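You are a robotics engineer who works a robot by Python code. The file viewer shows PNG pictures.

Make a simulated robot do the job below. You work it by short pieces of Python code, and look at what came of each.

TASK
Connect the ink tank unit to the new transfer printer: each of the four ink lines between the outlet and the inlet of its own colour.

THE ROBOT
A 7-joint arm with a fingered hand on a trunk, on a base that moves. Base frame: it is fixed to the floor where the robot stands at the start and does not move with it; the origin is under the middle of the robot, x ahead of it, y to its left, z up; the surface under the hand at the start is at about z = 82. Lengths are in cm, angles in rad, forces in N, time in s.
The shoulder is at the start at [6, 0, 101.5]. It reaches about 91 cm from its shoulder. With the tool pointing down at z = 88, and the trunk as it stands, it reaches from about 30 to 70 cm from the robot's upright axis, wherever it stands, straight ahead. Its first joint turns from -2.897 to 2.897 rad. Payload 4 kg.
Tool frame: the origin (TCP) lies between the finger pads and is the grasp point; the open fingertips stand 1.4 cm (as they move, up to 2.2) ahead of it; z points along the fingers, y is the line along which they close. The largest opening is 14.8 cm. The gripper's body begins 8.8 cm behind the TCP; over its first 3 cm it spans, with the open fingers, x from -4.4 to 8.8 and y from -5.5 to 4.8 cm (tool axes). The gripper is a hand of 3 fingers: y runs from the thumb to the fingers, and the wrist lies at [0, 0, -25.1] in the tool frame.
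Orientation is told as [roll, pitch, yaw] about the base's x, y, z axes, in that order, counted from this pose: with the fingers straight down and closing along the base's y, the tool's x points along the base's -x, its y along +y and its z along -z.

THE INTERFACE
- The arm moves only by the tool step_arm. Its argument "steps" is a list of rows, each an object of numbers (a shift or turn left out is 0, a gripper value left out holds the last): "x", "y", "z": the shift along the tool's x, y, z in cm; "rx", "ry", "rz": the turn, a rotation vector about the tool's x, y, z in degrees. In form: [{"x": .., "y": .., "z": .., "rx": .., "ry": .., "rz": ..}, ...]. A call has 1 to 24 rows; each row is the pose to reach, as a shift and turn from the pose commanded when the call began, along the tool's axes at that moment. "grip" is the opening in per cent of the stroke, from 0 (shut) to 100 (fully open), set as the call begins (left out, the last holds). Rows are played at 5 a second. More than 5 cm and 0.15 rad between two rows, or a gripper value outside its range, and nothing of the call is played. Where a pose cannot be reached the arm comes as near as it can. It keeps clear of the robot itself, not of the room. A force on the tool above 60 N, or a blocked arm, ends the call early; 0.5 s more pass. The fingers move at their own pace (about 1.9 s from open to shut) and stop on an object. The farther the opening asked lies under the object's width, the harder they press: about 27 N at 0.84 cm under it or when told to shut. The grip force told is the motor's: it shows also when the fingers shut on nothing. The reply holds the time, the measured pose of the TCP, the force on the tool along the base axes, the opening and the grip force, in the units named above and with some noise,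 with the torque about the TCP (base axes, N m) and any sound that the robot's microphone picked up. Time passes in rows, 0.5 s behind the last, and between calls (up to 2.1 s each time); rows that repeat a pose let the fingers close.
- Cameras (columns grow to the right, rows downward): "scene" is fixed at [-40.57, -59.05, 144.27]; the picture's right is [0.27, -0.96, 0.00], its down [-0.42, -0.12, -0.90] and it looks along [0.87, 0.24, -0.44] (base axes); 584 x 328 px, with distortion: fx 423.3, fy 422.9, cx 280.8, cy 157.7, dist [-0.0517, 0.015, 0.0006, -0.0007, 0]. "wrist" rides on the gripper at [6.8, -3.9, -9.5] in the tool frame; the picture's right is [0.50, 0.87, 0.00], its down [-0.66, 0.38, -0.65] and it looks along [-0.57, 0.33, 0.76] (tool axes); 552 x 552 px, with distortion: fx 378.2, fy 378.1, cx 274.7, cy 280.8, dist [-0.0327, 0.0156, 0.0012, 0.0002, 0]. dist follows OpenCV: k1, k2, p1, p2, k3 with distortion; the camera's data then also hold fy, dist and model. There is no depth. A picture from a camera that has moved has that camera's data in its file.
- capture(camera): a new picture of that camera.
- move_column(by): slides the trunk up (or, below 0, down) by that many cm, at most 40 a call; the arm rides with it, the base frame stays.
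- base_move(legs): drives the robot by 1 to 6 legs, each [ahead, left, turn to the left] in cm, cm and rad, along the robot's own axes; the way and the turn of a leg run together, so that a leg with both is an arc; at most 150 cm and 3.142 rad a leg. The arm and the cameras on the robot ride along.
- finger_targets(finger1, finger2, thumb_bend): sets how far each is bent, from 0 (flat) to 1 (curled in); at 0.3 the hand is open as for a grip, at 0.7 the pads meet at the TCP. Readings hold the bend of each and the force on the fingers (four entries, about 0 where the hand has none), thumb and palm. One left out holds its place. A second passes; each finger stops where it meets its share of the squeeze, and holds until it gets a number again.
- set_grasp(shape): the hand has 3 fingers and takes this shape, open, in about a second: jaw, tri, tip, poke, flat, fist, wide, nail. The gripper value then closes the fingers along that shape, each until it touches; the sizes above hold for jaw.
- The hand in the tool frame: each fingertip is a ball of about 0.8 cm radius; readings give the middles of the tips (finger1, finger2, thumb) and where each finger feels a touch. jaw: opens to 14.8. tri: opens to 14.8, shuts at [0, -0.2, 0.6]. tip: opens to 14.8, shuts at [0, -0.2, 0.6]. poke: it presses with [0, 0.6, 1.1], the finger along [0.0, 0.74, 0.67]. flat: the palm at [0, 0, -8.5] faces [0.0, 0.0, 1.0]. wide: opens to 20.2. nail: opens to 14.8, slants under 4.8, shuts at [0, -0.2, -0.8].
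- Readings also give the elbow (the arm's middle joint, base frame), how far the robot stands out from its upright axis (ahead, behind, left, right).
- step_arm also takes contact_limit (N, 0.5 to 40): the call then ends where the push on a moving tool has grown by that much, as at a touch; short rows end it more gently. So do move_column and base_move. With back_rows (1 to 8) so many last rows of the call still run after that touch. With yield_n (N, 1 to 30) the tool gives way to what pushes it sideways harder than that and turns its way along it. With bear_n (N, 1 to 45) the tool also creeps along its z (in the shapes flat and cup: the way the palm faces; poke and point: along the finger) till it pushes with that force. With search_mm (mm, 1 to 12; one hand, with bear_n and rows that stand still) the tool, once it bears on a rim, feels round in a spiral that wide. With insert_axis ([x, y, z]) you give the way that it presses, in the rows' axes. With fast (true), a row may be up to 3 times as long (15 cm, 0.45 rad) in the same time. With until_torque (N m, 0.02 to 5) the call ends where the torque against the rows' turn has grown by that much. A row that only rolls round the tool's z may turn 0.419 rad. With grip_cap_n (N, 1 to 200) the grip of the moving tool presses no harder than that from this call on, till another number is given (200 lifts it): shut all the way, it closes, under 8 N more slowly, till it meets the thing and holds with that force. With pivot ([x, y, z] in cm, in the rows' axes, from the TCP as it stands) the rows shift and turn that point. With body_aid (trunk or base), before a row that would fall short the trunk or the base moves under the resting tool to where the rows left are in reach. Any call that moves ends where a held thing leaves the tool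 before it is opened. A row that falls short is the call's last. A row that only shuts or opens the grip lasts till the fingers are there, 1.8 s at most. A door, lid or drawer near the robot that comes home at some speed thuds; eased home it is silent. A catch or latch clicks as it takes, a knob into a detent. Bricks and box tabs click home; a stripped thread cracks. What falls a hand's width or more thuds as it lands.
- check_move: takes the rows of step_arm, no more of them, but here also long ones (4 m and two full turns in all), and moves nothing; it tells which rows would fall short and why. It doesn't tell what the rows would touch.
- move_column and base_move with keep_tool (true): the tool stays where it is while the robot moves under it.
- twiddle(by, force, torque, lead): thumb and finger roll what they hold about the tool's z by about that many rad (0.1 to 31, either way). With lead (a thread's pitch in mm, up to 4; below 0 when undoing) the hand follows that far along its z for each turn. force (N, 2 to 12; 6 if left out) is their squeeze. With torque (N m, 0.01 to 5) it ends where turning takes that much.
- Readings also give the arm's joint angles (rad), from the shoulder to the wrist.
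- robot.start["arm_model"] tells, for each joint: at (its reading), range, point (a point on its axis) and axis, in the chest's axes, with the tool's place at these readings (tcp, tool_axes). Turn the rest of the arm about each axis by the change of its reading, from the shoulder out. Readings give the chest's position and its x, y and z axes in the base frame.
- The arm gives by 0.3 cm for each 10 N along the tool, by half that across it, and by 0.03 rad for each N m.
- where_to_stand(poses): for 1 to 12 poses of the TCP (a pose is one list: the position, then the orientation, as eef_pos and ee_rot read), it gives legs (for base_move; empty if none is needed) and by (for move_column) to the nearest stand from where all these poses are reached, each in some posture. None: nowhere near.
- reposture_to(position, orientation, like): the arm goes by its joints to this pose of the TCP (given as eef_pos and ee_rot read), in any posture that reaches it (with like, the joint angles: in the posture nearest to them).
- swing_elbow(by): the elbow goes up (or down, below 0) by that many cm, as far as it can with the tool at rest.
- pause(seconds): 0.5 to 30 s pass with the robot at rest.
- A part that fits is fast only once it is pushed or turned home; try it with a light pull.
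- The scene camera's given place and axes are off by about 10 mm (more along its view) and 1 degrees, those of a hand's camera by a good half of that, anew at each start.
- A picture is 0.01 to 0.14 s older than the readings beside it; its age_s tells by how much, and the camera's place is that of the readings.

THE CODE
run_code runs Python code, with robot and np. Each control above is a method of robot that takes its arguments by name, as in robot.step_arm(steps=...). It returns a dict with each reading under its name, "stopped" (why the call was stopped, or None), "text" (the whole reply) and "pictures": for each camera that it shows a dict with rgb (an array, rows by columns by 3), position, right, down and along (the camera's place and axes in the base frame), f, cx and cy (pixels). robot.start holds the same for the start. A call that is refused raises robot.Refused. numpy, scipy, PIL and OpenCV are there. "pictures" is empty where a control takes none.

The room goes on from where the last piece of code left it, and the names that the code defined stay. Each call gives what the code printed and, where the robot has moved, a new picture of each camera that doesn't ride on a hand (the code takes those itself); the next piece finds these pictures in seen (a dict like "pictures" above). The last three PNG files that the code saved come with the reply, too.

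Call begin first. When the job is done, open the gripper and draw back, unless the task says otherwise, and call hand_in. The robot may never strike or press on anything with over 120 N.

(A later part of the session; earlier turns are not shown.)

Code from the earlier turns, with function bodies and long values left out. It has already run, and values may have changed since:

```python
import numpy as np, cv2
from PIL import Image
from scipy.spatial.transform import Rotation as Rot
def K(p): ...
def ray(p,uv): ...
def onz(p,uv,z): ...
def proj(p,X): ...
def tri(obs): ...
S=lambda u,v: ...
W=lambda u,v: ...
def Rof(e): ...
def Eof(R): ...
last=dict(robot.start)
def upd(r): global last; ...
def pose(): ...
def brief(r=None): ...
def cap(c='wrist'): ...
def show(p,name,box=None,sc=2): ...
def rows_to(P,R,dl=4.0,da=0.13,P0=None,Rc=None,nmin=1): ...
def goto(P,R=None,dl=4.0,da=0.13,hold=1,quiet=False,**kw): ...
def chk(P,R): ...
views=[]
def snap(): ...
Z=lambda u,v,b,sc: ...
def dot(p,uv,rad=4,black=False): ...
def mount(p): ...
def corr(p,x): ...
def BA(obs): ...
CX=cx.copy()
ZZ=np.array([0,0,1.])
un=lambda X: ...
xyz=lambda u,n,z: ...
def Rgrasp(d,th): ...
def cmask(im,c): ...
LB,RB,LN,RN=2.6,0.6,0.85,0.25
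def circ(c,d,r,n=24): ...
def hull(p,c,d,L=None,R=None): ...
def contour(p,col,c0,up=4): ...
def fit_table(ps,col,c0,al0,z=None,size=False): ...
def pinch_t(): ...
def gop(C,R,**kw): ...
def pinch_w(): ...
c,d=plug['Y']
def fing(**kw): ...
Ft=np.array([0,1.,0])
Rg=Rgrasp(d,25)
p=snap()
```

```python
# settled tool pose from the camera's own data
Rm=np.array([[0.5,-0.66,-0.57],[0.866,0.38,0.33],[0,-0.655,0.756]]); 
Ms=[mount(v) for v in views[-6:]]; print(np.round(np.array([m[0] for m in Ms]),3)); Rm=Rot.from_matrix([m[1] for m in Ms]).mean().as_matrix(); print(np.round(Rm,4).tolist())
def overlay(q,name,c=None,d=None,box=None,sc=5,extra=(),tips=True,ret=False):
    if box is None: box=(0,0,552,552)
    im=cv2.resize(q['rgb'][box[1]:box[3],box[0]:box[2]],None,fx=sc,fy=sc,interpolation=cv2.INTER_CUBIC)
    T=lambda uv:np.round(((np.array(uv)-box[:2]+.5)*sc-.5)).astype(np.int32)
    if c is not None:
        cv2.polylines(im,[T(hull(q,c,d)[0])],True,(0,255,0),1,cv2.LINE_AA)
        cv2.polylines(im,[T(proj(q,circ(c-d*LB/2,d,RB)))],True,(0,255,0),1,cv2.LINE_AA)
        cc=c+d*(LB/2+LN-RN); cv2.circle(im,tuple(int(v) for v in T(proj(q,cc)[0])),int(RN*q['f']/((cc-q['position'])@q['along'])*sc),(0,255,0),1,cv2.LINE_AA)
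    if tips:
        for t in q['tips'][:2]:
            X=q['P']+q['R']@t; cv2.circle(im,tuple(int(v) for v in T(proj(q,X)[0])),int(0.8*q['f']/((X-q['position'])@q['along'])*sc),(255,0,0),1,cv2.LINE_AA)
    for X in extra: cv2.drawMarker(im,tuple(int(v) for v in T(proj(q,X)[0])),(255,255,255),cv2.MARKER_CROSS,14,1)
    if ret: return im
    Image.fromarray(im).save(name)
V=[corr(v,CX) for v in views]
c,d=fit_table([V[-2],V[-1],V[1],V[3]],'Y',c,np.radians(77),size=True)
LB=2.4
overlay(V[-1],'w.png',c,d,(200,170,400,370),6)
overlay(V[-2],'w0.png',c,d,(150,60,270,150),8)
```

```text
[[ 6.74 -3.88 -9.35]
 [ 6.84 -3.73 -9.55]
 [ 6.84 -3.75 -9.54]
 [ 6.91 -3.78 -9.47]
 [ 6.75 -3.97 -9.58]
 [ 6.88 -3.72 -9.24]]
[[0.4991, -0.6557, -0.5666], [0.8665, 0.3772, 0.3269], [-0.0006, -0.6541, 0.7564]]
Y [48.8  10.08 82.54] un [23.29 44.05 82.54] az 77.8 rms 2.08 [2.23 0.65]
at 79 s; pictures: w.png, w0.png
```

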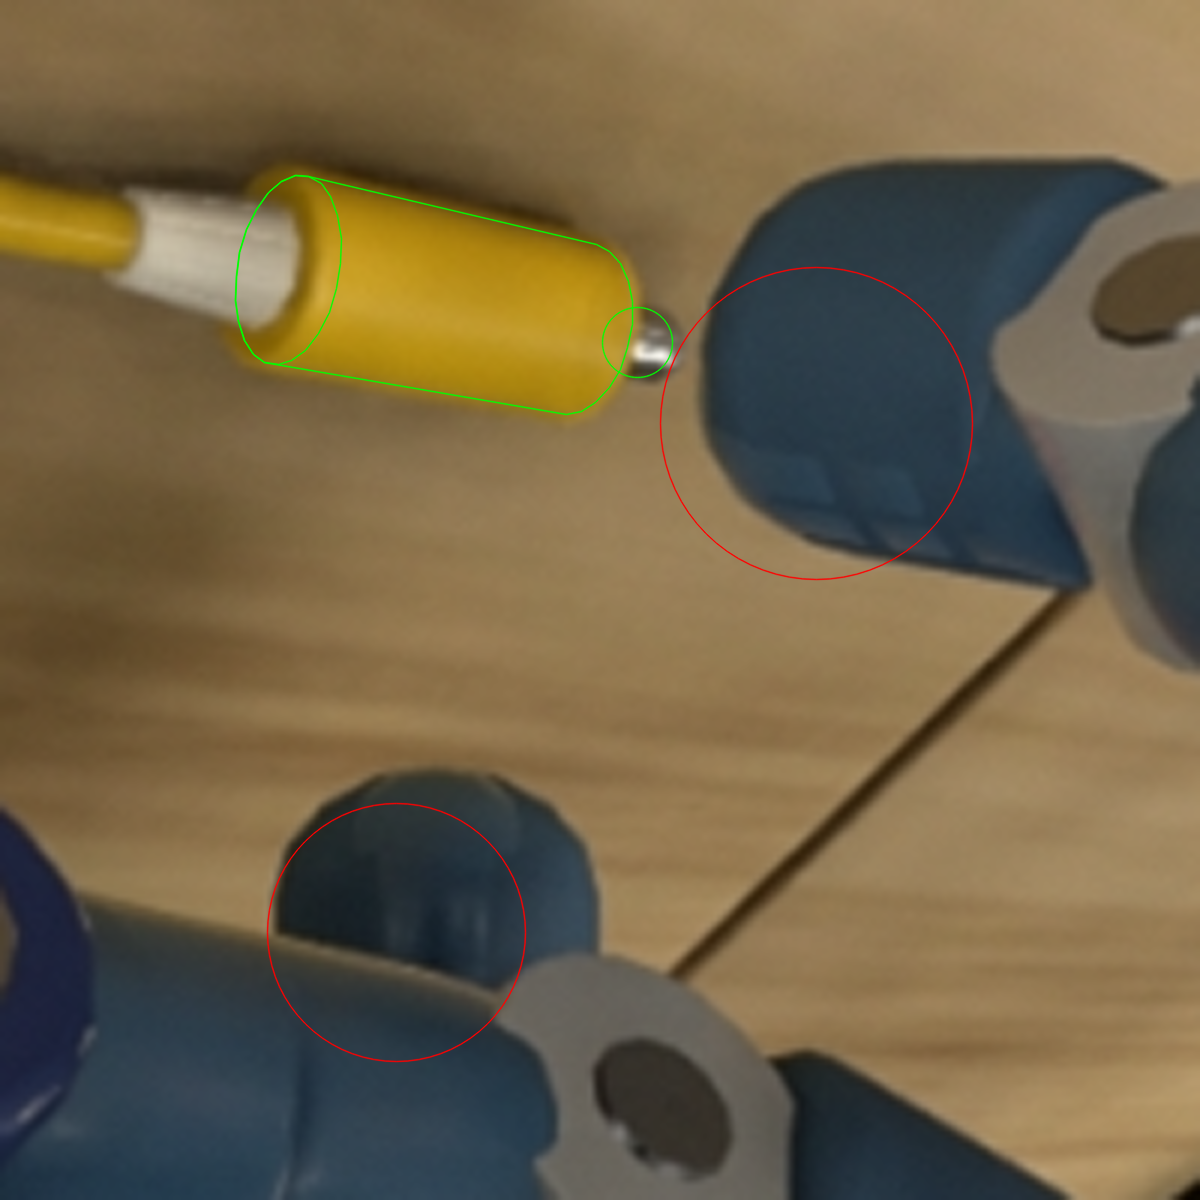

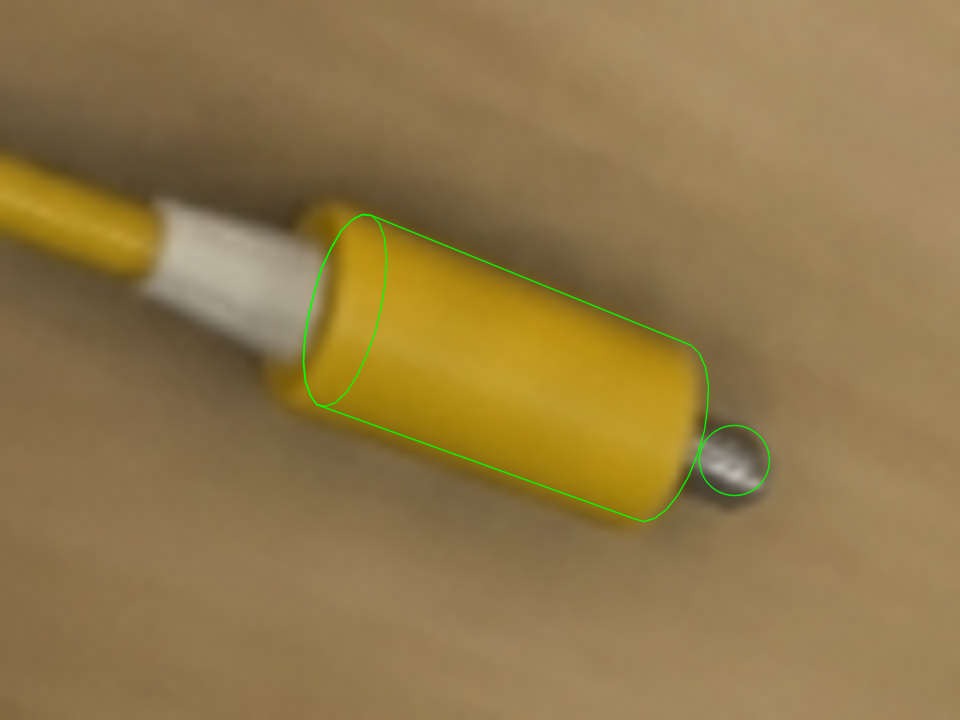

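```python
np.set_printoptions(precision=3,suppress=True,linewidth=150)
for i in range(6):
    r=upd(robot.pause(seconds=0.5)); rr=robot.capture(camera='wrist'); p=rr['pictures']['wrist']
    Rc=np.stack([p['right'],p['down'],p['along']],1); Rt=Rc@Rm.T
    print(r['eef_pos'],r['ee_rot'],p['position']-Rt@[6.8,-3.9,-9.5],Eof(Rt),r['joint angles'],r['chest position'])
print(rr['text'],rr['taken'])
```

```text
[48.47, 8.21, 86.03] [0.435, -0.001, -0.219] [48.452  8.492 85.876] [ 0.434 -0.002 -0.218] [-0.709, 0.597, -0.941, 2.04, 1.119, 1.063, -2.241] [-0.07, -0.02, 101.56]
[48.47, 8.21, 86.03] [0.435, -0.001, -0.219] [48.452  8.494 85.876] [ 0.434 -0.002 -0.218] [-0.709, 0.597, -0.941, 2.039, 1.119, 1.063, -2.241] [-0.07, -0.02, 101.56]
[48.47, 8.21, 86.03] [0.435, -0.001, -0.219] [48.452  8.494 85.876] [ 0.434 -0.002 -0.218] [-0.709, 0.597, -0.941, 2.039, 1.119, 1.063, -2.241] [-0.07, -0.02, 101.56]
[48.47, 8.21, 86.03] [0.435, -0.001, -0.219] [48.451  8.494 85.876] [ 0.434 -0.002 -0.218] [-0.709, 0.597, -0.941, 2.039, 1.119, 1.063, -2.241] [-0.07, -0.02, 101.56]
[48.47, 8.21, 86.03] [0.435, -0.001, -0.219] [48.452  8.494 85.876] [ 0.434 -0.002 -0.218] [-0.709, 0.597, -0.941, 2.039, 1.119, 1.063, -2.241] [-0.07, -0.02, 101.56]
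[48.47, 8.21, 86.03] [0.435, -0.001, -0.219] [48.452  8.492 85.876] [ 0.434 -0.002 -0.218] [-0.709, 0.597, -0.941, 2.039, 1.119, 1.063, -2.241] [-0.07, -0.02, 101.56]
taken
at 82 s; pictures: scene
```

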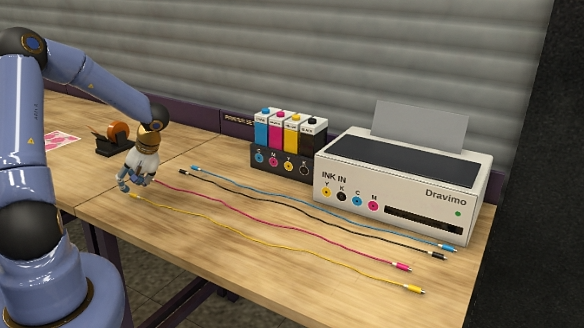

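```python
def campose(p):
    Rc=np.stack([p['right'],p['down'],p['along']],1); Rt=Rc@Rm.T
    return p['position']-Rt@[6.8,-3.9,-9.5],Rt
A=[];B=[]
P0,Rr=campose(cap())
for i in range(8):
    r=upd(robot.step_arm(steps=[{'z':-0.5}]*3)); p=snap()
    A.append(Rr.T@(np.array(r['eef_pos'])-P0)); B.append(Rr.T@(campose(p)[0]-P0))
    print(A[-1],B[-1],r['ee_rot'],Eof(campose(p)[1]))
```

```text
[ 0.061  0.048 -0.677] [-0.014  0.116 -0.605] [0.435, 0.001, -0.219] [ 0.436 -0.002 -0.218]
[ 0.015 -0.082 -1.2  ] [-0.017  0.005 -1.202] [0.435, 0.001, -0.221] [ 0.435 -0.002 -0.218]
[ 0.033  0.053 -1.623] [-0.065  0.133 -1.669] [0.435, -0.001, -0.219] [ 0.436 -0.001 -0.217]
[-0.003 -0.021 -2.175] [-0.072  0.073 -2.263] [0.435, -0.001, -0.219] [ 0.436 -0.002 -0.218]
[-0.075 -0.111 -2.845] [ 0.068 -0.049 -2.801] [0.435, -0.001, -0.221] [ 0.436  0.    -0.218]
[-0.079  0.023 -3.279] [-0.054  0.048 -3.25 ] [0.435, -0.001, -0.219] [ 0.435 -0.001 -0.219]
[-0.032  0.06  -3.725] [ 0.029  0.055 -3.743] [0.435, -0.001, -0.219] [ 0.436 -0.003 -0.216]
[ 0.005 -0.026 -4.239] [-0.038 -0.072 -4.337] [0.435, -0.001, -0.219] [ 0.435 -0.001 -0.217]
at 87 s; pictures: scene
```

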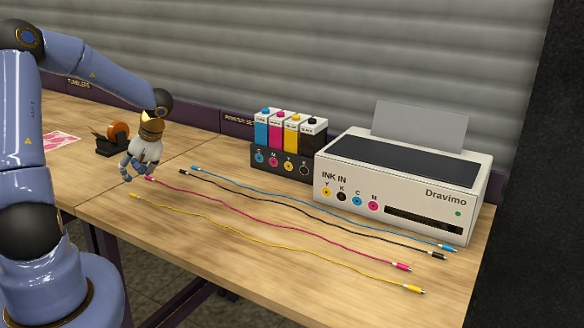

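```python
np.set_printoptions(precision=2,suppress=True,linewidth=150)
LB,RB,LN,RN=2.6,0.65,0.85,0.28
TM=np.array([6.8,-3.9,-9.5])
EST=None
def meas(r):
    return np.array(r['eef_pos'],float),Rof(r['ee_rot'])
def pose(): return EST[0].copy(),EST[1].copy()
def blend(a,b,k,kr=None):
    kr=k if kr is None else kr
    return (a[0]+(b[0]-a[0])*k, a[1]@Rot.from_rotvec(Rot.from_matrix(a[1].T@b[1]).as_rotvec()*kr).as_matrix())
EST=blend(meas(last),campose(views[-1]),0.5)
def step(rows,**kw):
    global EST
    P,R=pose(); r=upd(robot.step_arm(steps=rows,**kw)); l=rows[-1]; m=meas(r)
    pred=(P+R@np.array([l.get(k,0) for k in 'xyz']),R@Rot.from_rotvec(np.radians([l.get(k,0) for k in ('rx','ry','rz')])).as_matrix())
    far=np.linalg.norm(pred[0]-m[0])>0.35
    big=np.linalg.norm(pred[0]-P)>6
    EST=m if (r['stopped'] or far or 'bear_n' in kw) else blend(pred,m,0.5 if big else 0.2,0.5)
    return r
def goto(P,R=None,dl=4.0,da=0.13,hold=2,quiet=False,**kw):
    if R is None: R=pose()[1]
    for it in range(6):
        rows=rows_to(P,R,dl,da)
        done=len(rows)+hold<=24
        rows=rows+[rows[-1]]*hold if done else rows[:20]
        r=step(rows,**kw)
        if r['stopped'] or done: break
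    P1,R1=meas(r)
    e=np.linalg.norm(P1-P); a=np.degrees(np.linalg.norm(Rot.from_matrix(R1.T@R).as_rotvec()))
    if not quiet or r['stopped'] or e>0.4: print('goto',un(np.array(P)),'err %.2f cm %.1f deg'%(e,a),'stop',r['stopped'],'F(u,n,z)',un(np.array(r.get('mean force',r['ft_force']))),[l for l in r['text'].split('\n') if 'sound' in l or 'heard' in l or 'click' in l])
    return r
def snap(k=0.25):
    global EST
    p=cap(); p['raw']=campose(p); p['eef']=meas(last)
    m=p['raw']
    EST=blend(EST,m,k if np.linalg.norm(EST[0]-m[0])<0.35 else 0.7,0.5)
    p['P'],p['R']=pose(); Rc=p['R']@Rm; p['position']=p['P']+p['R']@TM; p['right'],p['down'],p['along']=Rc.T
    p['tips']=np.array(last['fingertips']); views.append(p); return corr(p,CX)
c=np.array([48.8,9.95,82.75])
fing(finger1=0.625,finger2=0.625)
gop(c-0.4*d+[0,0,1.5],Rg); q0=snap()
gop(c-0.4*d+[0,0,-0.6],Rg,dl=0.25,contact_limit=3); print(last['text']); print('pinch',pinch_w())
q=snap()
a=overlay(q0,'',c,d,(200,170,400,370),4,ret=True); b=overlay(q,'',c,d,(200,170,400,370),4,ret=True); Image.fromarray(np.hstack([a,b])).save('w.png')
```

```text
{'finger1': 0.625, 'finger2': 0.625} -> [0.62, 0.62, 1.0] [[1.94, 1.16, 0.61], [-2.01, 1.22, 0.57], [0.08, 2.78, -3.94]] [0.1, 0.1, 0.1, 0.0, 0.0, 0.1] gf 0.1 F [0.0, -0.8, 0.4] None
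goto [21.79 44.18 84.46] err 0.13 cm 0.1 deg stop None F(u,n,z) [ 0.26  0.25 -0.12] []
goto [21.79 44.18 82.36] err 0.81 cm 0.2 deg stop stopped in row 8: the force on the tool changed by as much as was asked; the commanded pose now lies on the row's line, as far along as the tool got F(u,n,z) [ 0.64 -0.29  5.4 ] []
time_s: 91.5
eef_pos: [48.71, 8.75, 83.12]
ee_rot: [0.439, -0.002, -0.219]
ft_force: [-0.1, 0.7, 5.4]
torque: [0.03, -0.03, -0.02]
opening: 3.68
gripper_force: 2.1
shape: fingers
bend: [0.62, 0.62, 1.0]
finger forces: [1.9, 3.0, 0.1, 0.1, 0.0, 0.0]
fingertips: [[2.01, 1.1, 0.58], [-1.88, 1.01, 0.65], [0.08, 2.78, -3.94]]
touch: [[2.14, 0.58, 1.5], [-2.0, 0.68, 1.56], -]
joint angles: [-0.67, 0.653, -0.885, 2.051, 1.192, 1.031, -2.306]
elbow: [25.31, 11.68, 127.03]
joints allow a turn about the tool's z of: [5.411, -0.698]
trunk travel left (down, up): [-45.0, 14.0]
robot x, y, heading: [0.01, 0.41, 0.0]
stands out: [54.5, 28.5, 31.8, 26.1]
chest position: [-0.09, -0.02, 101.55]
chest axes: [[1.0, 0.0, 0.0001], [0.0, 1.0, -0.0001], [-0.0001, 0.0001, 1.0]]
stopped in row 8: the force on the tool changed by as much as was asked; the commanded pose now lies on the row's line, as far along as the tool got
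pinch [48.92  9.71 82.92]
at 91 s; pictures: scene, w.png
```

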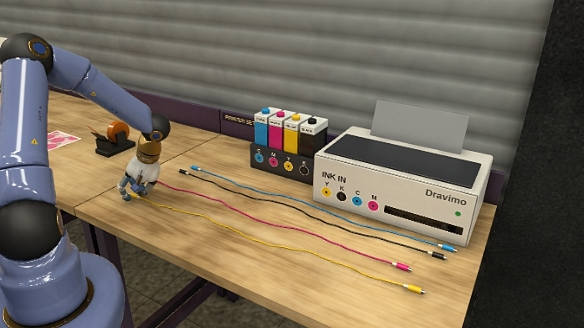

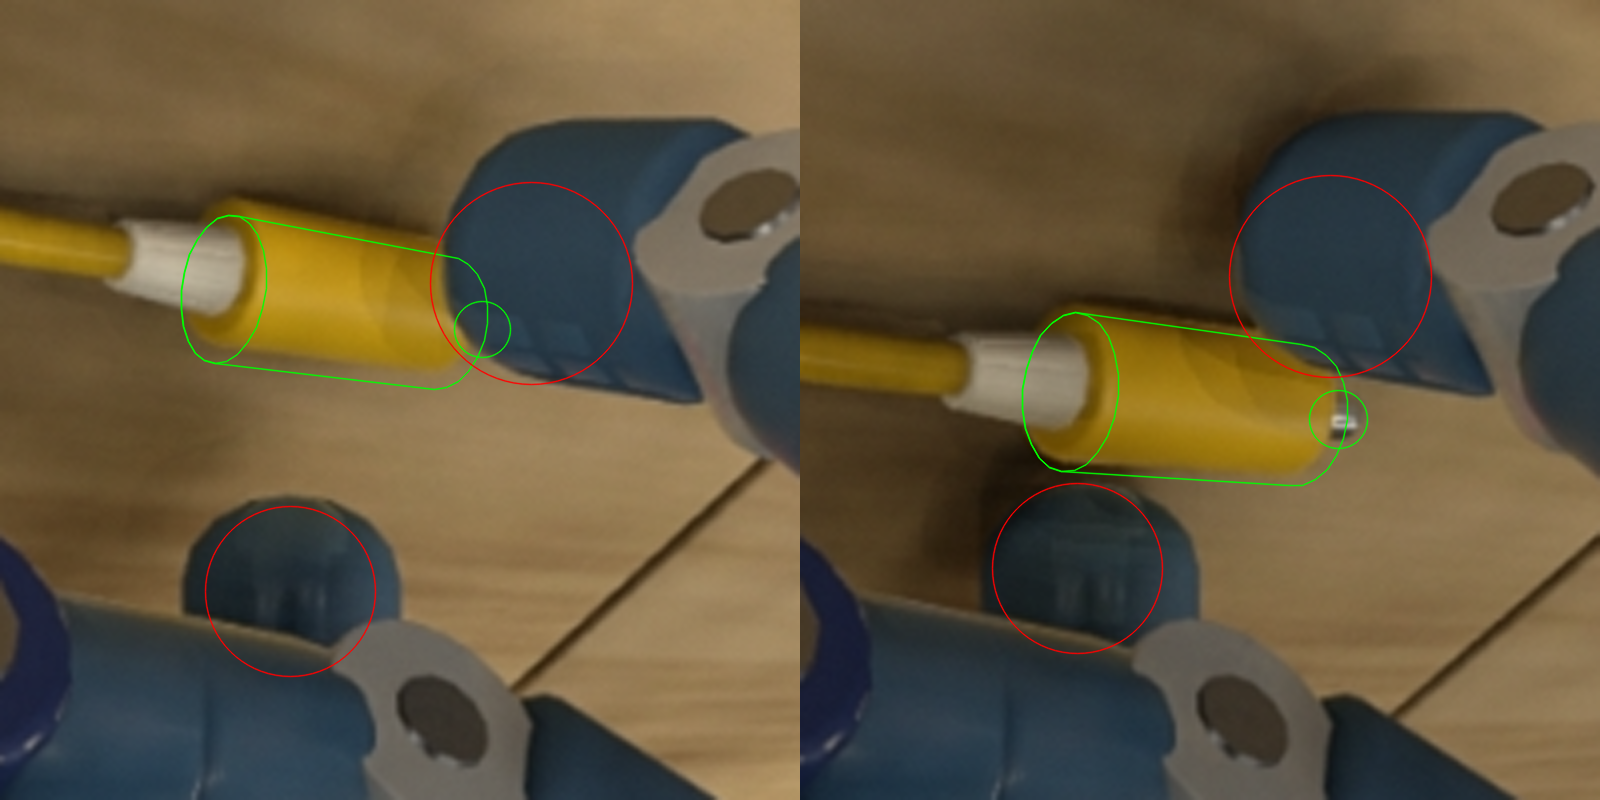

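```python
fing(finger1=0.72,finger2=0.72); upd(robot.pause(seconds=0.7)); print(last['text'])
q=snap()
overlay(q,'w.png',None,d,(200,170,400,370),5)
```

```text
{'finger1': 0.72, 'finger2': 0.72} -> [0.65, 0.64, 0.99] [[1.5, 0.81, 0.76], [-1.5, 0.87, 0.73], [0.08, 2.78, -3.94]] [7.1, 3.2, 0.0, 0.1, 0.0, 0.1] gf 4.9 F [0.9, -0.7, 9.4] None
time_s: 93.3
eef_pos: [48.65, 8.6, 83.38]
ee_rot: [0.44, -0.003, -0.218]
ft_force: [0.2, -0.7, 10.0]
mean force: [0.71, -0.36, 9.57]
torque: [0.14, 0.07, -0.01]
opening: 3.73
gripper_force: 5.4
shape: fingers
bend: [0.65, 0.64, 0.99]
finger forces: [6.8, 3.2, 0.0, 0.1, 0.0, 0.0]
fingertips: [[1.5, 0.81, 0.76], [-1.5, 0.87, 0.73], [0.08, 2.78, -3.94]]
touch: [[1.65, 0.39, 1.65], [-1.61, 0.39, 1.72], -]
joint angles: [-0.67, 0.651, -0.888, 2.047, 1.189, 1.037, -2.304]
elbow: [25.22, 11.68, 127.12]
trunk travel left (down, up): [-45.0, 14.0]
robot x, y, heading: [0.01, 0.41, 0.0]
stands out: [54.0, 28.5, 31.8, 26.1]
chest position: [-0.12, -0.03, 101.55]
chest axes: [[1.0, 0.0, 0.0004], [0.0, 1.0, 0.0001], [-0.0004, -0.0001, 1.0]]
at 93 s; pictures: scene, w.png
```

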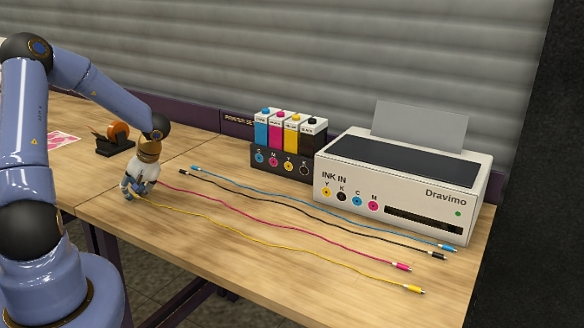

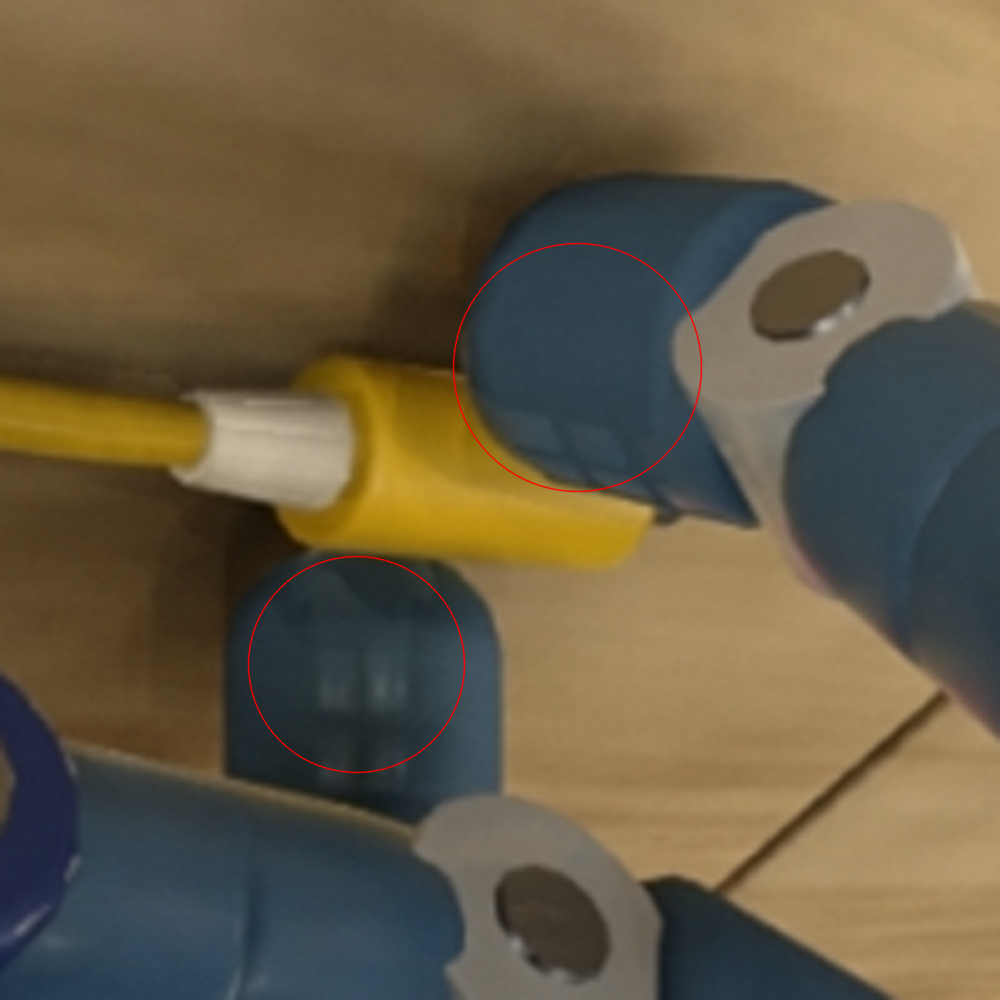

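```python
def rel(dw,n=1,hold=2,**kw):
    P,R=pose(); dt=R.T@np.array(dw,float)
    rows=[dict(zip('xyz',[float(v) for v in dt*k/n])) for k in range(1,n+1)]
    return step(rows+[rows[-1]]*hold,**kw)
def st(r=None):
    r=r or last
    print('t',r['time_s'],'pinch',un(pinch_w()),'F',un(np.array(r.get('mean force',r['ft_force']))),'bend',r['bend'],'tips',r['fingertips'][:2],'ff',r['finger forces'][:2],'touch',r.get('touch'),'stop',r['stopped'],[l for l in r['text'].split('\n') if any(w in l.lower() for w in ('sound','heard','click','thud'))])
for i in range(3):
    rel([0,0,0.1]); st()
q=snap()
overlay(q,'w.png',None,d,(200,170,400,370),5)
```

```text
t 94.0 pinch [22.89 44.25 83.11] F [-0.37  0.91  7.48] bend [0.64, 0.64, 1.0] tips [[1.5, 0.81, 0.76], [-1.44, 0.78, 0.82]] ff [4.5, 2.4] touch [[1.7, 0.21, 1.71], [-1.66, 0.48, 1.68], None] stop None []
t 95.0 pinch [22.87 44.23 83.23] F [0.21 1.38 5.9 ] bend [0.63, 0.66, 1.0] tips [[1.7, 0.8, 0.94], [-1.3, 0.64, 0.78]] ff [4.9, 1.9] touch [[1.86, 0.22, 1.82], [-1.37, 0.24, 1.67], None] stop None []
t 96.2 pinch [22.84 44.05 83.49] F [-0.5   1.01  8.08] bend [0.65, 0.66, 1.0] tips [[1.41, 0.47, 1.0], [-1.16, 0.33, 0.96]] ff [2.7, 2.5] touch [[1.06, 0.27, 1.44], [-0.91, 0.07, 1.48], None] stop stopped in row 3: the held thing left the tool; the commanded pose is now the measured one []
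at 96 s; pictures: scene, w.png
```

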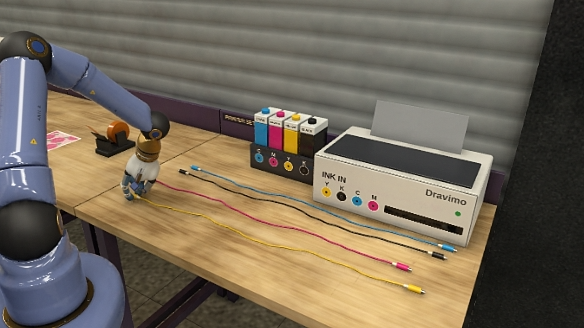

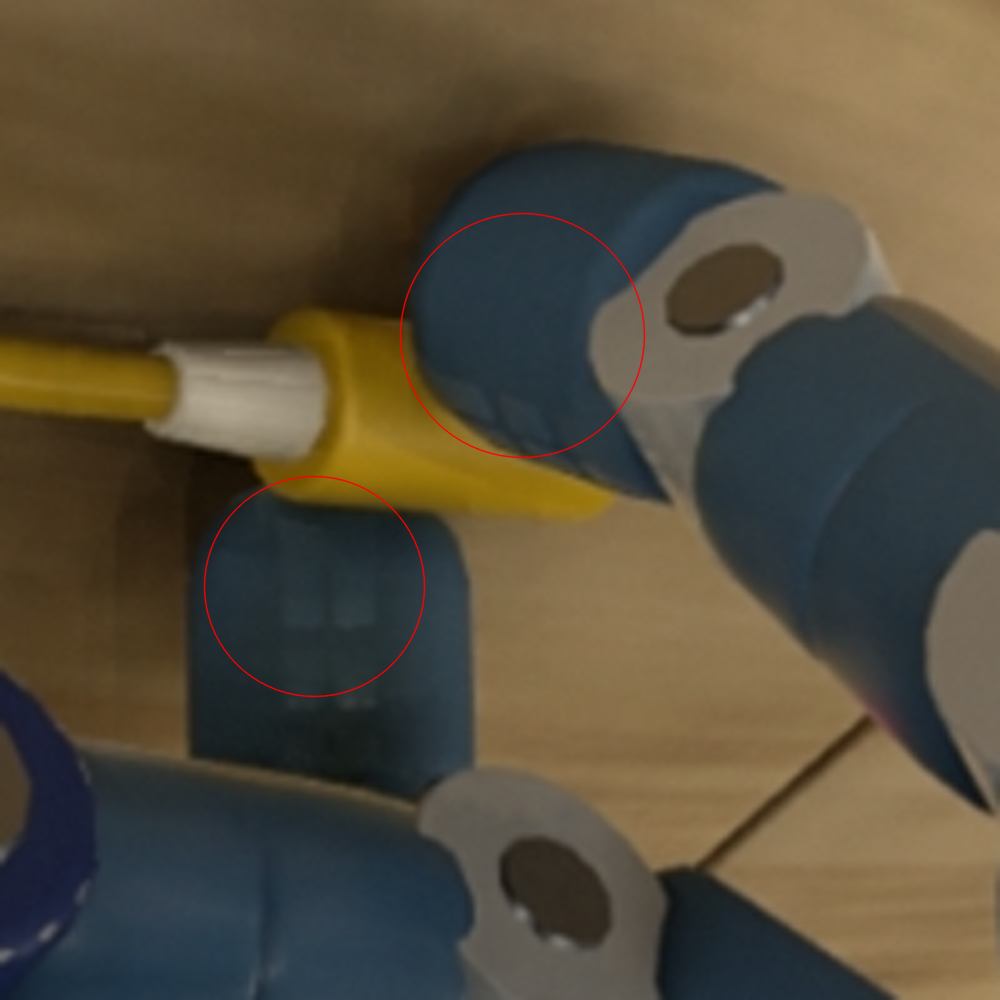

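```python
ims=[]
for i in range(3):
    rel([0,0,0.3]); st(); q=snap(); ims.append(overlay(q,'w.png',None,d,(200,170,400,370),3,ret=True))
Image.fromarray(np.hstack(ims)).save('w.png'); print(last['text'])
```

```text
t 97.3 pinch [22.87 44.12 83.76] F [0.05 0.15 2.35] bend [0.65, 0.67, 1.0] tips [[1.27, 0.31, 1.12], [-0.94, 0.21, 1.03]] ff [3.5, 3.8] touch [[0.84, 0.18, 1.26], [-0.31, 0.12, 1.26], None] stop None []
t 98.0 pinch [22.9  44.15 84.07] F [-0.01 -0.28 -0.01] bend [0.65, 0.68, 1.0] tips [[1.27, 0.31, 1.12], [-0.96, -0.05, 1.01]] ff [2.4, 2.6] touch [[0.73, 0.2, 1.28], [-0.31, 0.03, 1.23], None] stop None []
t 98.7 pinch [22.96 44.17 84.34] F [-0.33  0.11 -0.53] bend [0.65, 0.68, 1.0] tips [[1.27, 0.31, 1.12], [-0.96, -0.05, 1.01]] ff [2.4, 2.4] touch [[0.7, 0.03, 1.27], [-0.33, 0.03, 1.22], None] stop None []
time_s: 98.7
eef_pos: [48.63, 8.82, 84.45]
ee_rot: [0.441, -0.006, -0.22]
ft_force: [0.1, -0.5, 0.7]
mean force: [0.01, -0.35, -0.53]
torque: [0.01, 0.03, 0.0]
opening: 4.19
gripper_force: 2.2
shape: fingers
bend: [0.65, 0.68, 1.0]
finger forces: [2.4, 2.4, 0.1, 0.0, 0.0, 0.1]
fingertips: [[1.27, 0.31, 1.12], [-0.96, -0.05, 1.01], [0.08, 2.78, -3.94]]
touch: [[0.7, 0.03, 1.27], [-0.33, 0.03, 1.22], -]
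joint angles: [-0.686, 0.62, -0.904, 2.046, 1.157, 1.038, -2.271]
elbow: [24.44, 11.18, 127.81]
joints allow a turn about the tool's z of: [5.411, -0.873]
trunk travel left (down, up): [-45.0, 14.0]
robot x, y, heading: [0.01, 0.41, 0.0]
stands out: [52.9, 28.5, 31.8, 26.1]
chest position: [-0.07, -0.02, 101.55]
chest axes: [[1.0, 0.0, 0.0], [0.0, 1.0, -0.0001], [0.0, 0.0001, 1.0]]
at 99 s; pictures: scene, w.png
```

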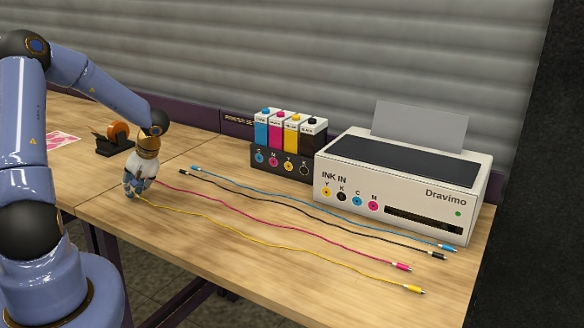

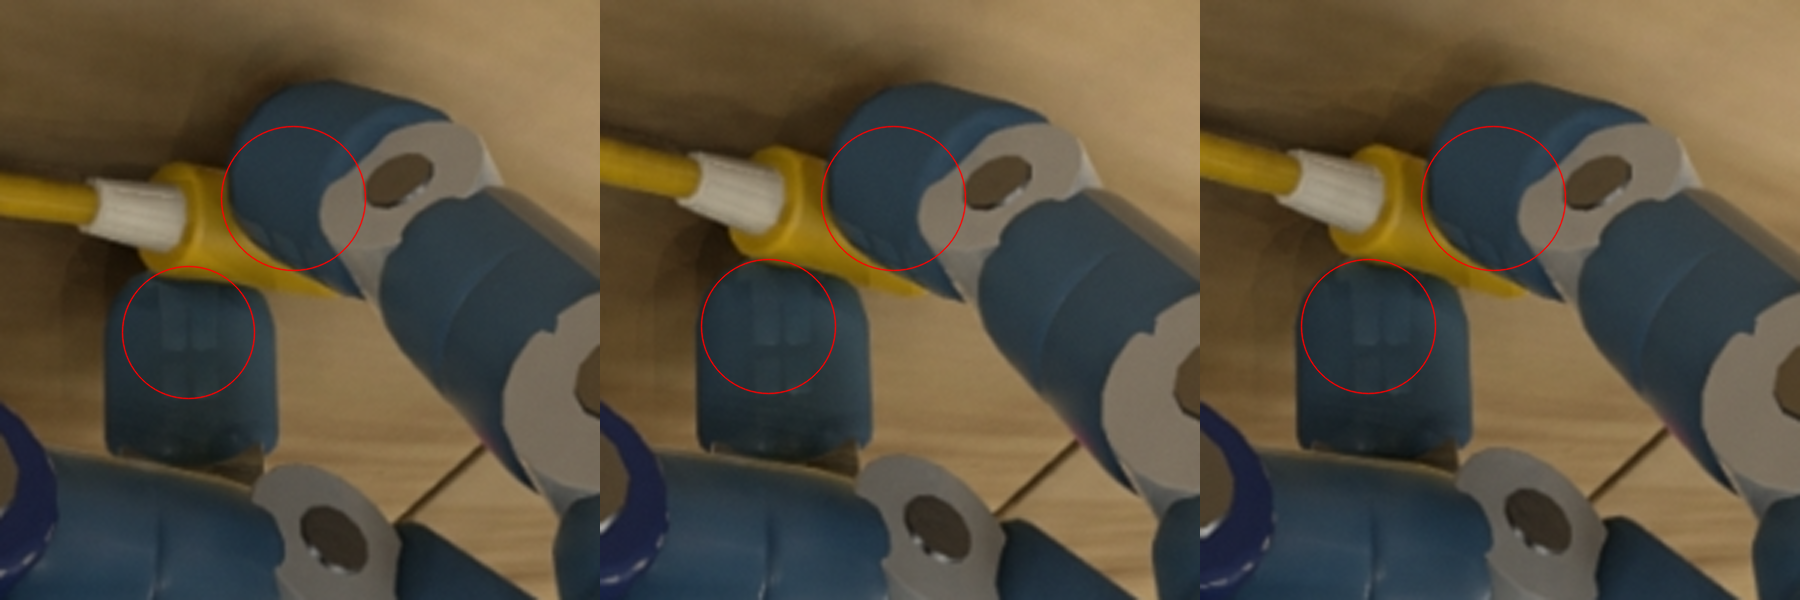

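```python
ims=[]
for b in [0.76,0.8,0.85]:
    fing(finger1=b,finger2=b); upd(robot.pause(seconds=0.7)); st(); q=snap(); ims.append(overlay(q,'w.png',None,d,(200,170,400,370),3,ret=True))
Image.fromarray(np.hstack(ims)).save('w.png')
```

```text
{'finger1': 0.76, 'finger2': 0.76} -> [0.69, 0.66, 1.0] [[0.68, 0.49, 0.79], [-1.02, 0.8, 0.87], [-0.01, 2.75, -4.05]] [0.0, 0.0, 0.0, 0.0, 0.1, 0.0] gf 0.0 F [0.2, -0.3, 0.5] None
t 100.6 pinch [22.98 44.18 84.33] F [ 0.11  0.05 -0.1 ] bend [0.69, 0.66, 1.0] tips [[0.68, 0.49, 0.79], [-1.02, 0.8, 0.87]] ff [0.0, 0.0] touch None stop None []
{'finger1': 0.8, 'finger2': 0.8} -> [0.74, 0.72, 1.0] [[0.38, -0.32, -0.04], [-0.65, 0.02, 0.19], [0.06, 2.78, -4.09]] [0.0, 0.0, 0.0, 0.1, 0.0, 0.0] gf 0.1 F [0.1, 0.2, 0.2] None
t 102.6 pinch [22.99 44.18 84.33] F [ 0.23  0.06 -0.24] bend [0.75, 0.73, 1.0] tips [[0.4, -0.42, -0.15], [-0.69, -0.06, 0.0]] ff [0.0, 0.0] touch None stop None []
{'finger1': 0.85, 'finger2': 0.85} -> [0.76, 0.74, 1.0] [[0.45, -0.64, -0.46], [-0.65, -0.36, -0.11], [0.06, 2.81, -4.04]] [0.1, 0.1, 0.0, 0.0, 0.1, 0.0] gf 0.1 F [0.1, 0.4, 0.3] None
t 104.6 pinch [23.   44.18 84.32] F [-0.01  0.18 -0.35] bend [0.76, 0.74, 1.0] tips [[0.45, -0.64, -0.46], [-0.61, -0.27, -0.21]] ff [0.0, 0.1] touch None stop None []
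at 105 s; pictures: scene, w.png
```

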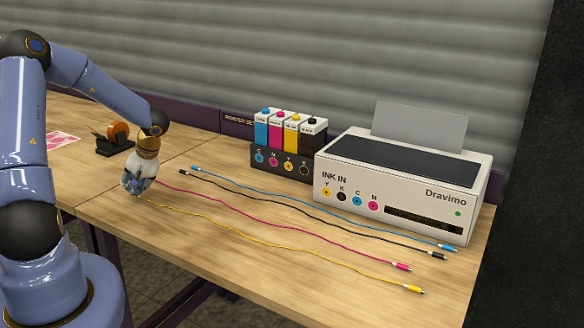

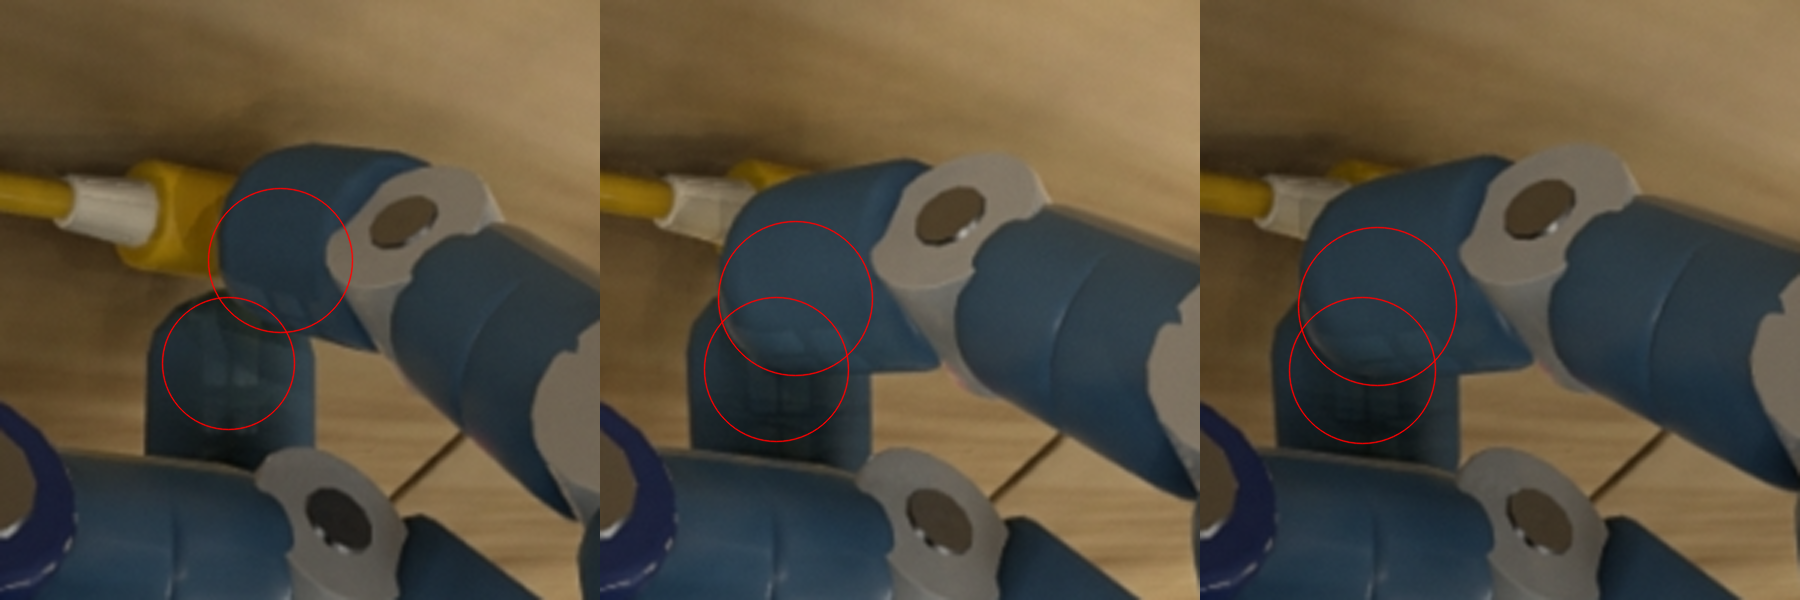

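```python
rel([0,0,10],n=3)
upd(robot.set_grasp(shape='tip')); step([{}]*3,grip=25)
fing(finger1=0.615,finger2=0.615,thumb_bend=1.0)
q=snap(); c,d=fit_table([q],'Y',c,np.radians(77),z=82.65)
overlay(q,'w0.png',c,d,None,2)
Ft=np.array([0,-1.,0]); At=np.cross(ZZ,Ft)
Rg=Rgrasp(d,52)
# roll the long way round, toward positive joint 7
P,R=pose(); print(last['joint angles'])
Rmid=Rgrasp(d,0)@Rot.from_rotvec([0,0,-np.pi/2]).as_matrix()
print(Rot.from_matrix(R.T@Rmid).as_rotvec())
goto(c+[0,0,16],Rmid); print(last['joint angles'])
gop(c-0.4*d+[0,0,10],Rg); print(last['joint angles'],last['elbow'])
q=snap(); overlay(q,'w.png',c,d,None,2)
```

```text
{'finger1': 0.615, 'finger2': 0.615, 'thumb_bend': 1.0} -> [0.61, 0.61, 1.0] [[2.16, 1.14, 0.61], [-2.18, 1.16, 0.61], [-0.04, 2.58, -3.31]] [0.0, 0.0, 0.0, 0.1, 0.0, 0.0] gf 0.0 F [0.0, -0.5, -0.5] None
Y [49.06  9.93 82.65] un [23.22 44.34 82.65] az 76.6 rms 2.00 
[-0.822, 0.422, -1.056, 1.951, 0.906, 1.155, -2.007]
[ 0.35 -0.34  1.56]
goto [23.22 44.34 98.65] err 0.13 cm 0.1 deg stop None F(u,n,z) [0.45 0.01 0.14] []
[-1.178, 0.801, -1.518, 1.676, 0.805, 1.463, -0.195]
goto [22.84 44.36 93.65] err 0.16 cm 0.2 deg stop None F(u,n,z) [-0.33 -0.13  0.37] []
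[-0.672, 0.737, -1.189, 2.058, 1.482, 1.66, 0.651] [26.45, 12.15, 125.59]
at 117 s; pictures: scene, w0.png, w.png
```

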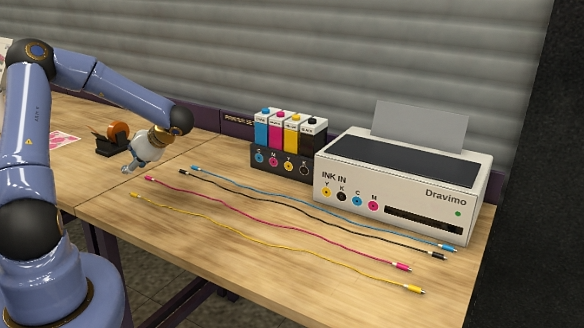

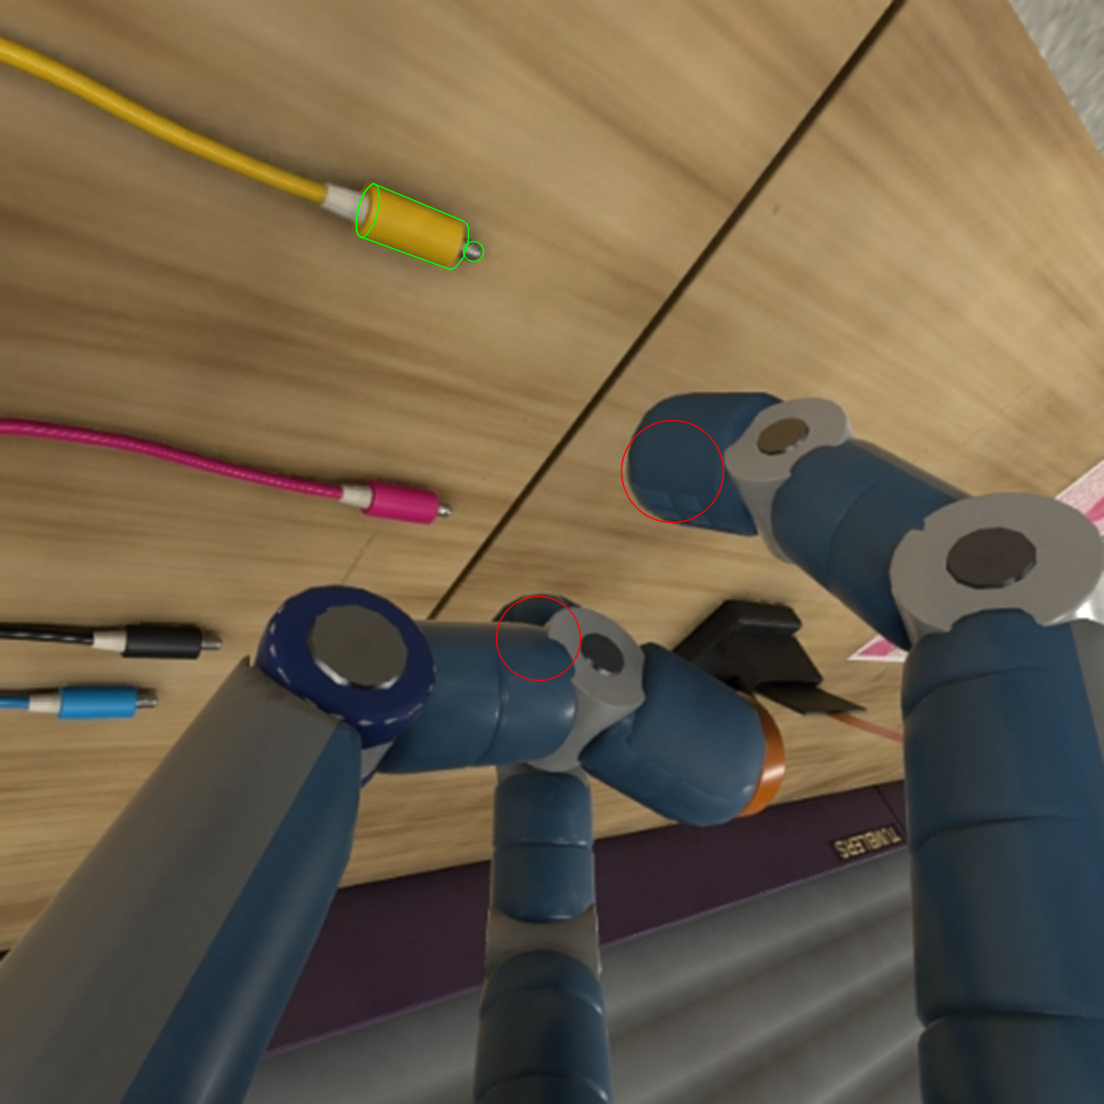

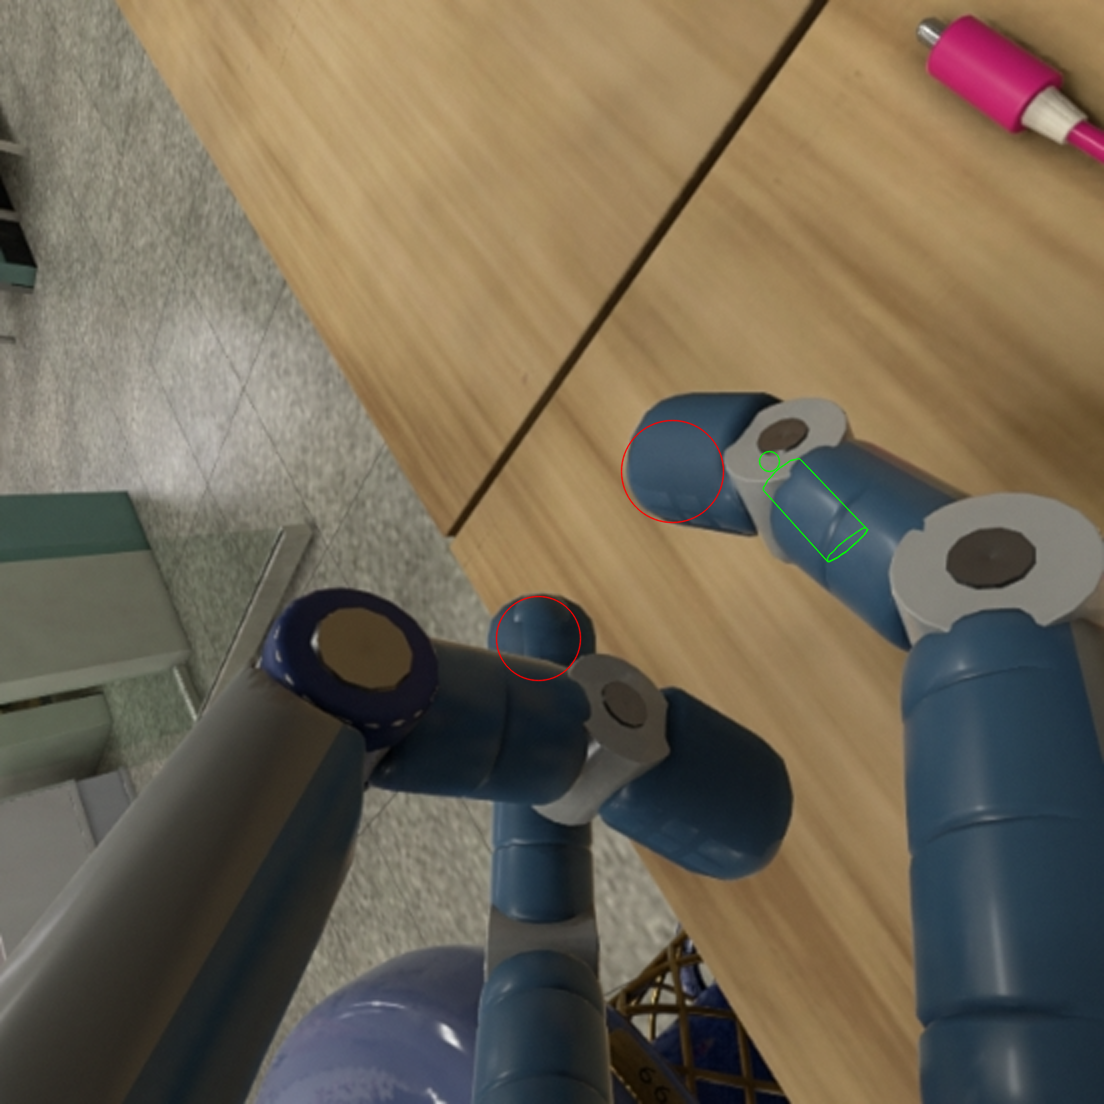

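```python
fing(finger1=0.63,finger2=0.63)
CP=np.array([0,0.9,0.65])
gop(c-0.5*d+[0,0,1.8],Rg); q0=snap()
gop(c-0.5*d+[0,0,-0.2],Rg,dl=0.2,contact_limit=2); st()
q=snap()
BOX=(170,130,410,370)
a=overlay(q0,'',c,d,BOX,3,ret=True); b=overlay(q,'',c,d,BOX,3,ret=True); Image.fromarray(np.hstack([a,b])).save('w.png')
```

```text
{'finger1': 0.63, 'finger2': 0.63} -> [0.63, 0.63, 0.99] [[1.7, 1.15, 0.63], [-1.76, 1.16, 0.66], [0.05, 2.78, -3.8]] [0.0, 0.1, 0.1, 0.0, 0.0, 0.0] gf 0.2 F [0.2, 0.4, 1.0] None
goto [22.76 44.36 85.56] err 0.30 cm 0.4 deg stop None F(u,n,z) [-0.21  0.73 -0.33] []
goto [22.76 44.36 83.56] err 0.66 cm 0.3 deg stop stopped in row 11: the force on the tool changed by as much as was asked; the commanded pose now lies on the row's line, as far along as the tool got F(u,n,z) [-0.07  0.12  2.4 ] []
t 121.6 pinch [22.64 44.12 83.06] F [-0.07  0.12  2.4 ] bend [0.63, 0.63, 1.0] tips [[1.77, 1.15, 0.58], [-1.76, 1.16, 0.66]] ff [1.4, 0.6] touch [[1.98, 1.73, 1.06], [-2.14, 1.8, 1.09], None] stop stopped in row 11: the force on the tool changed by as much as was asked; the commanded pose now lies on the row's line, as far along as the tool got []
at 122 s; pictures: scene, w.png
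```

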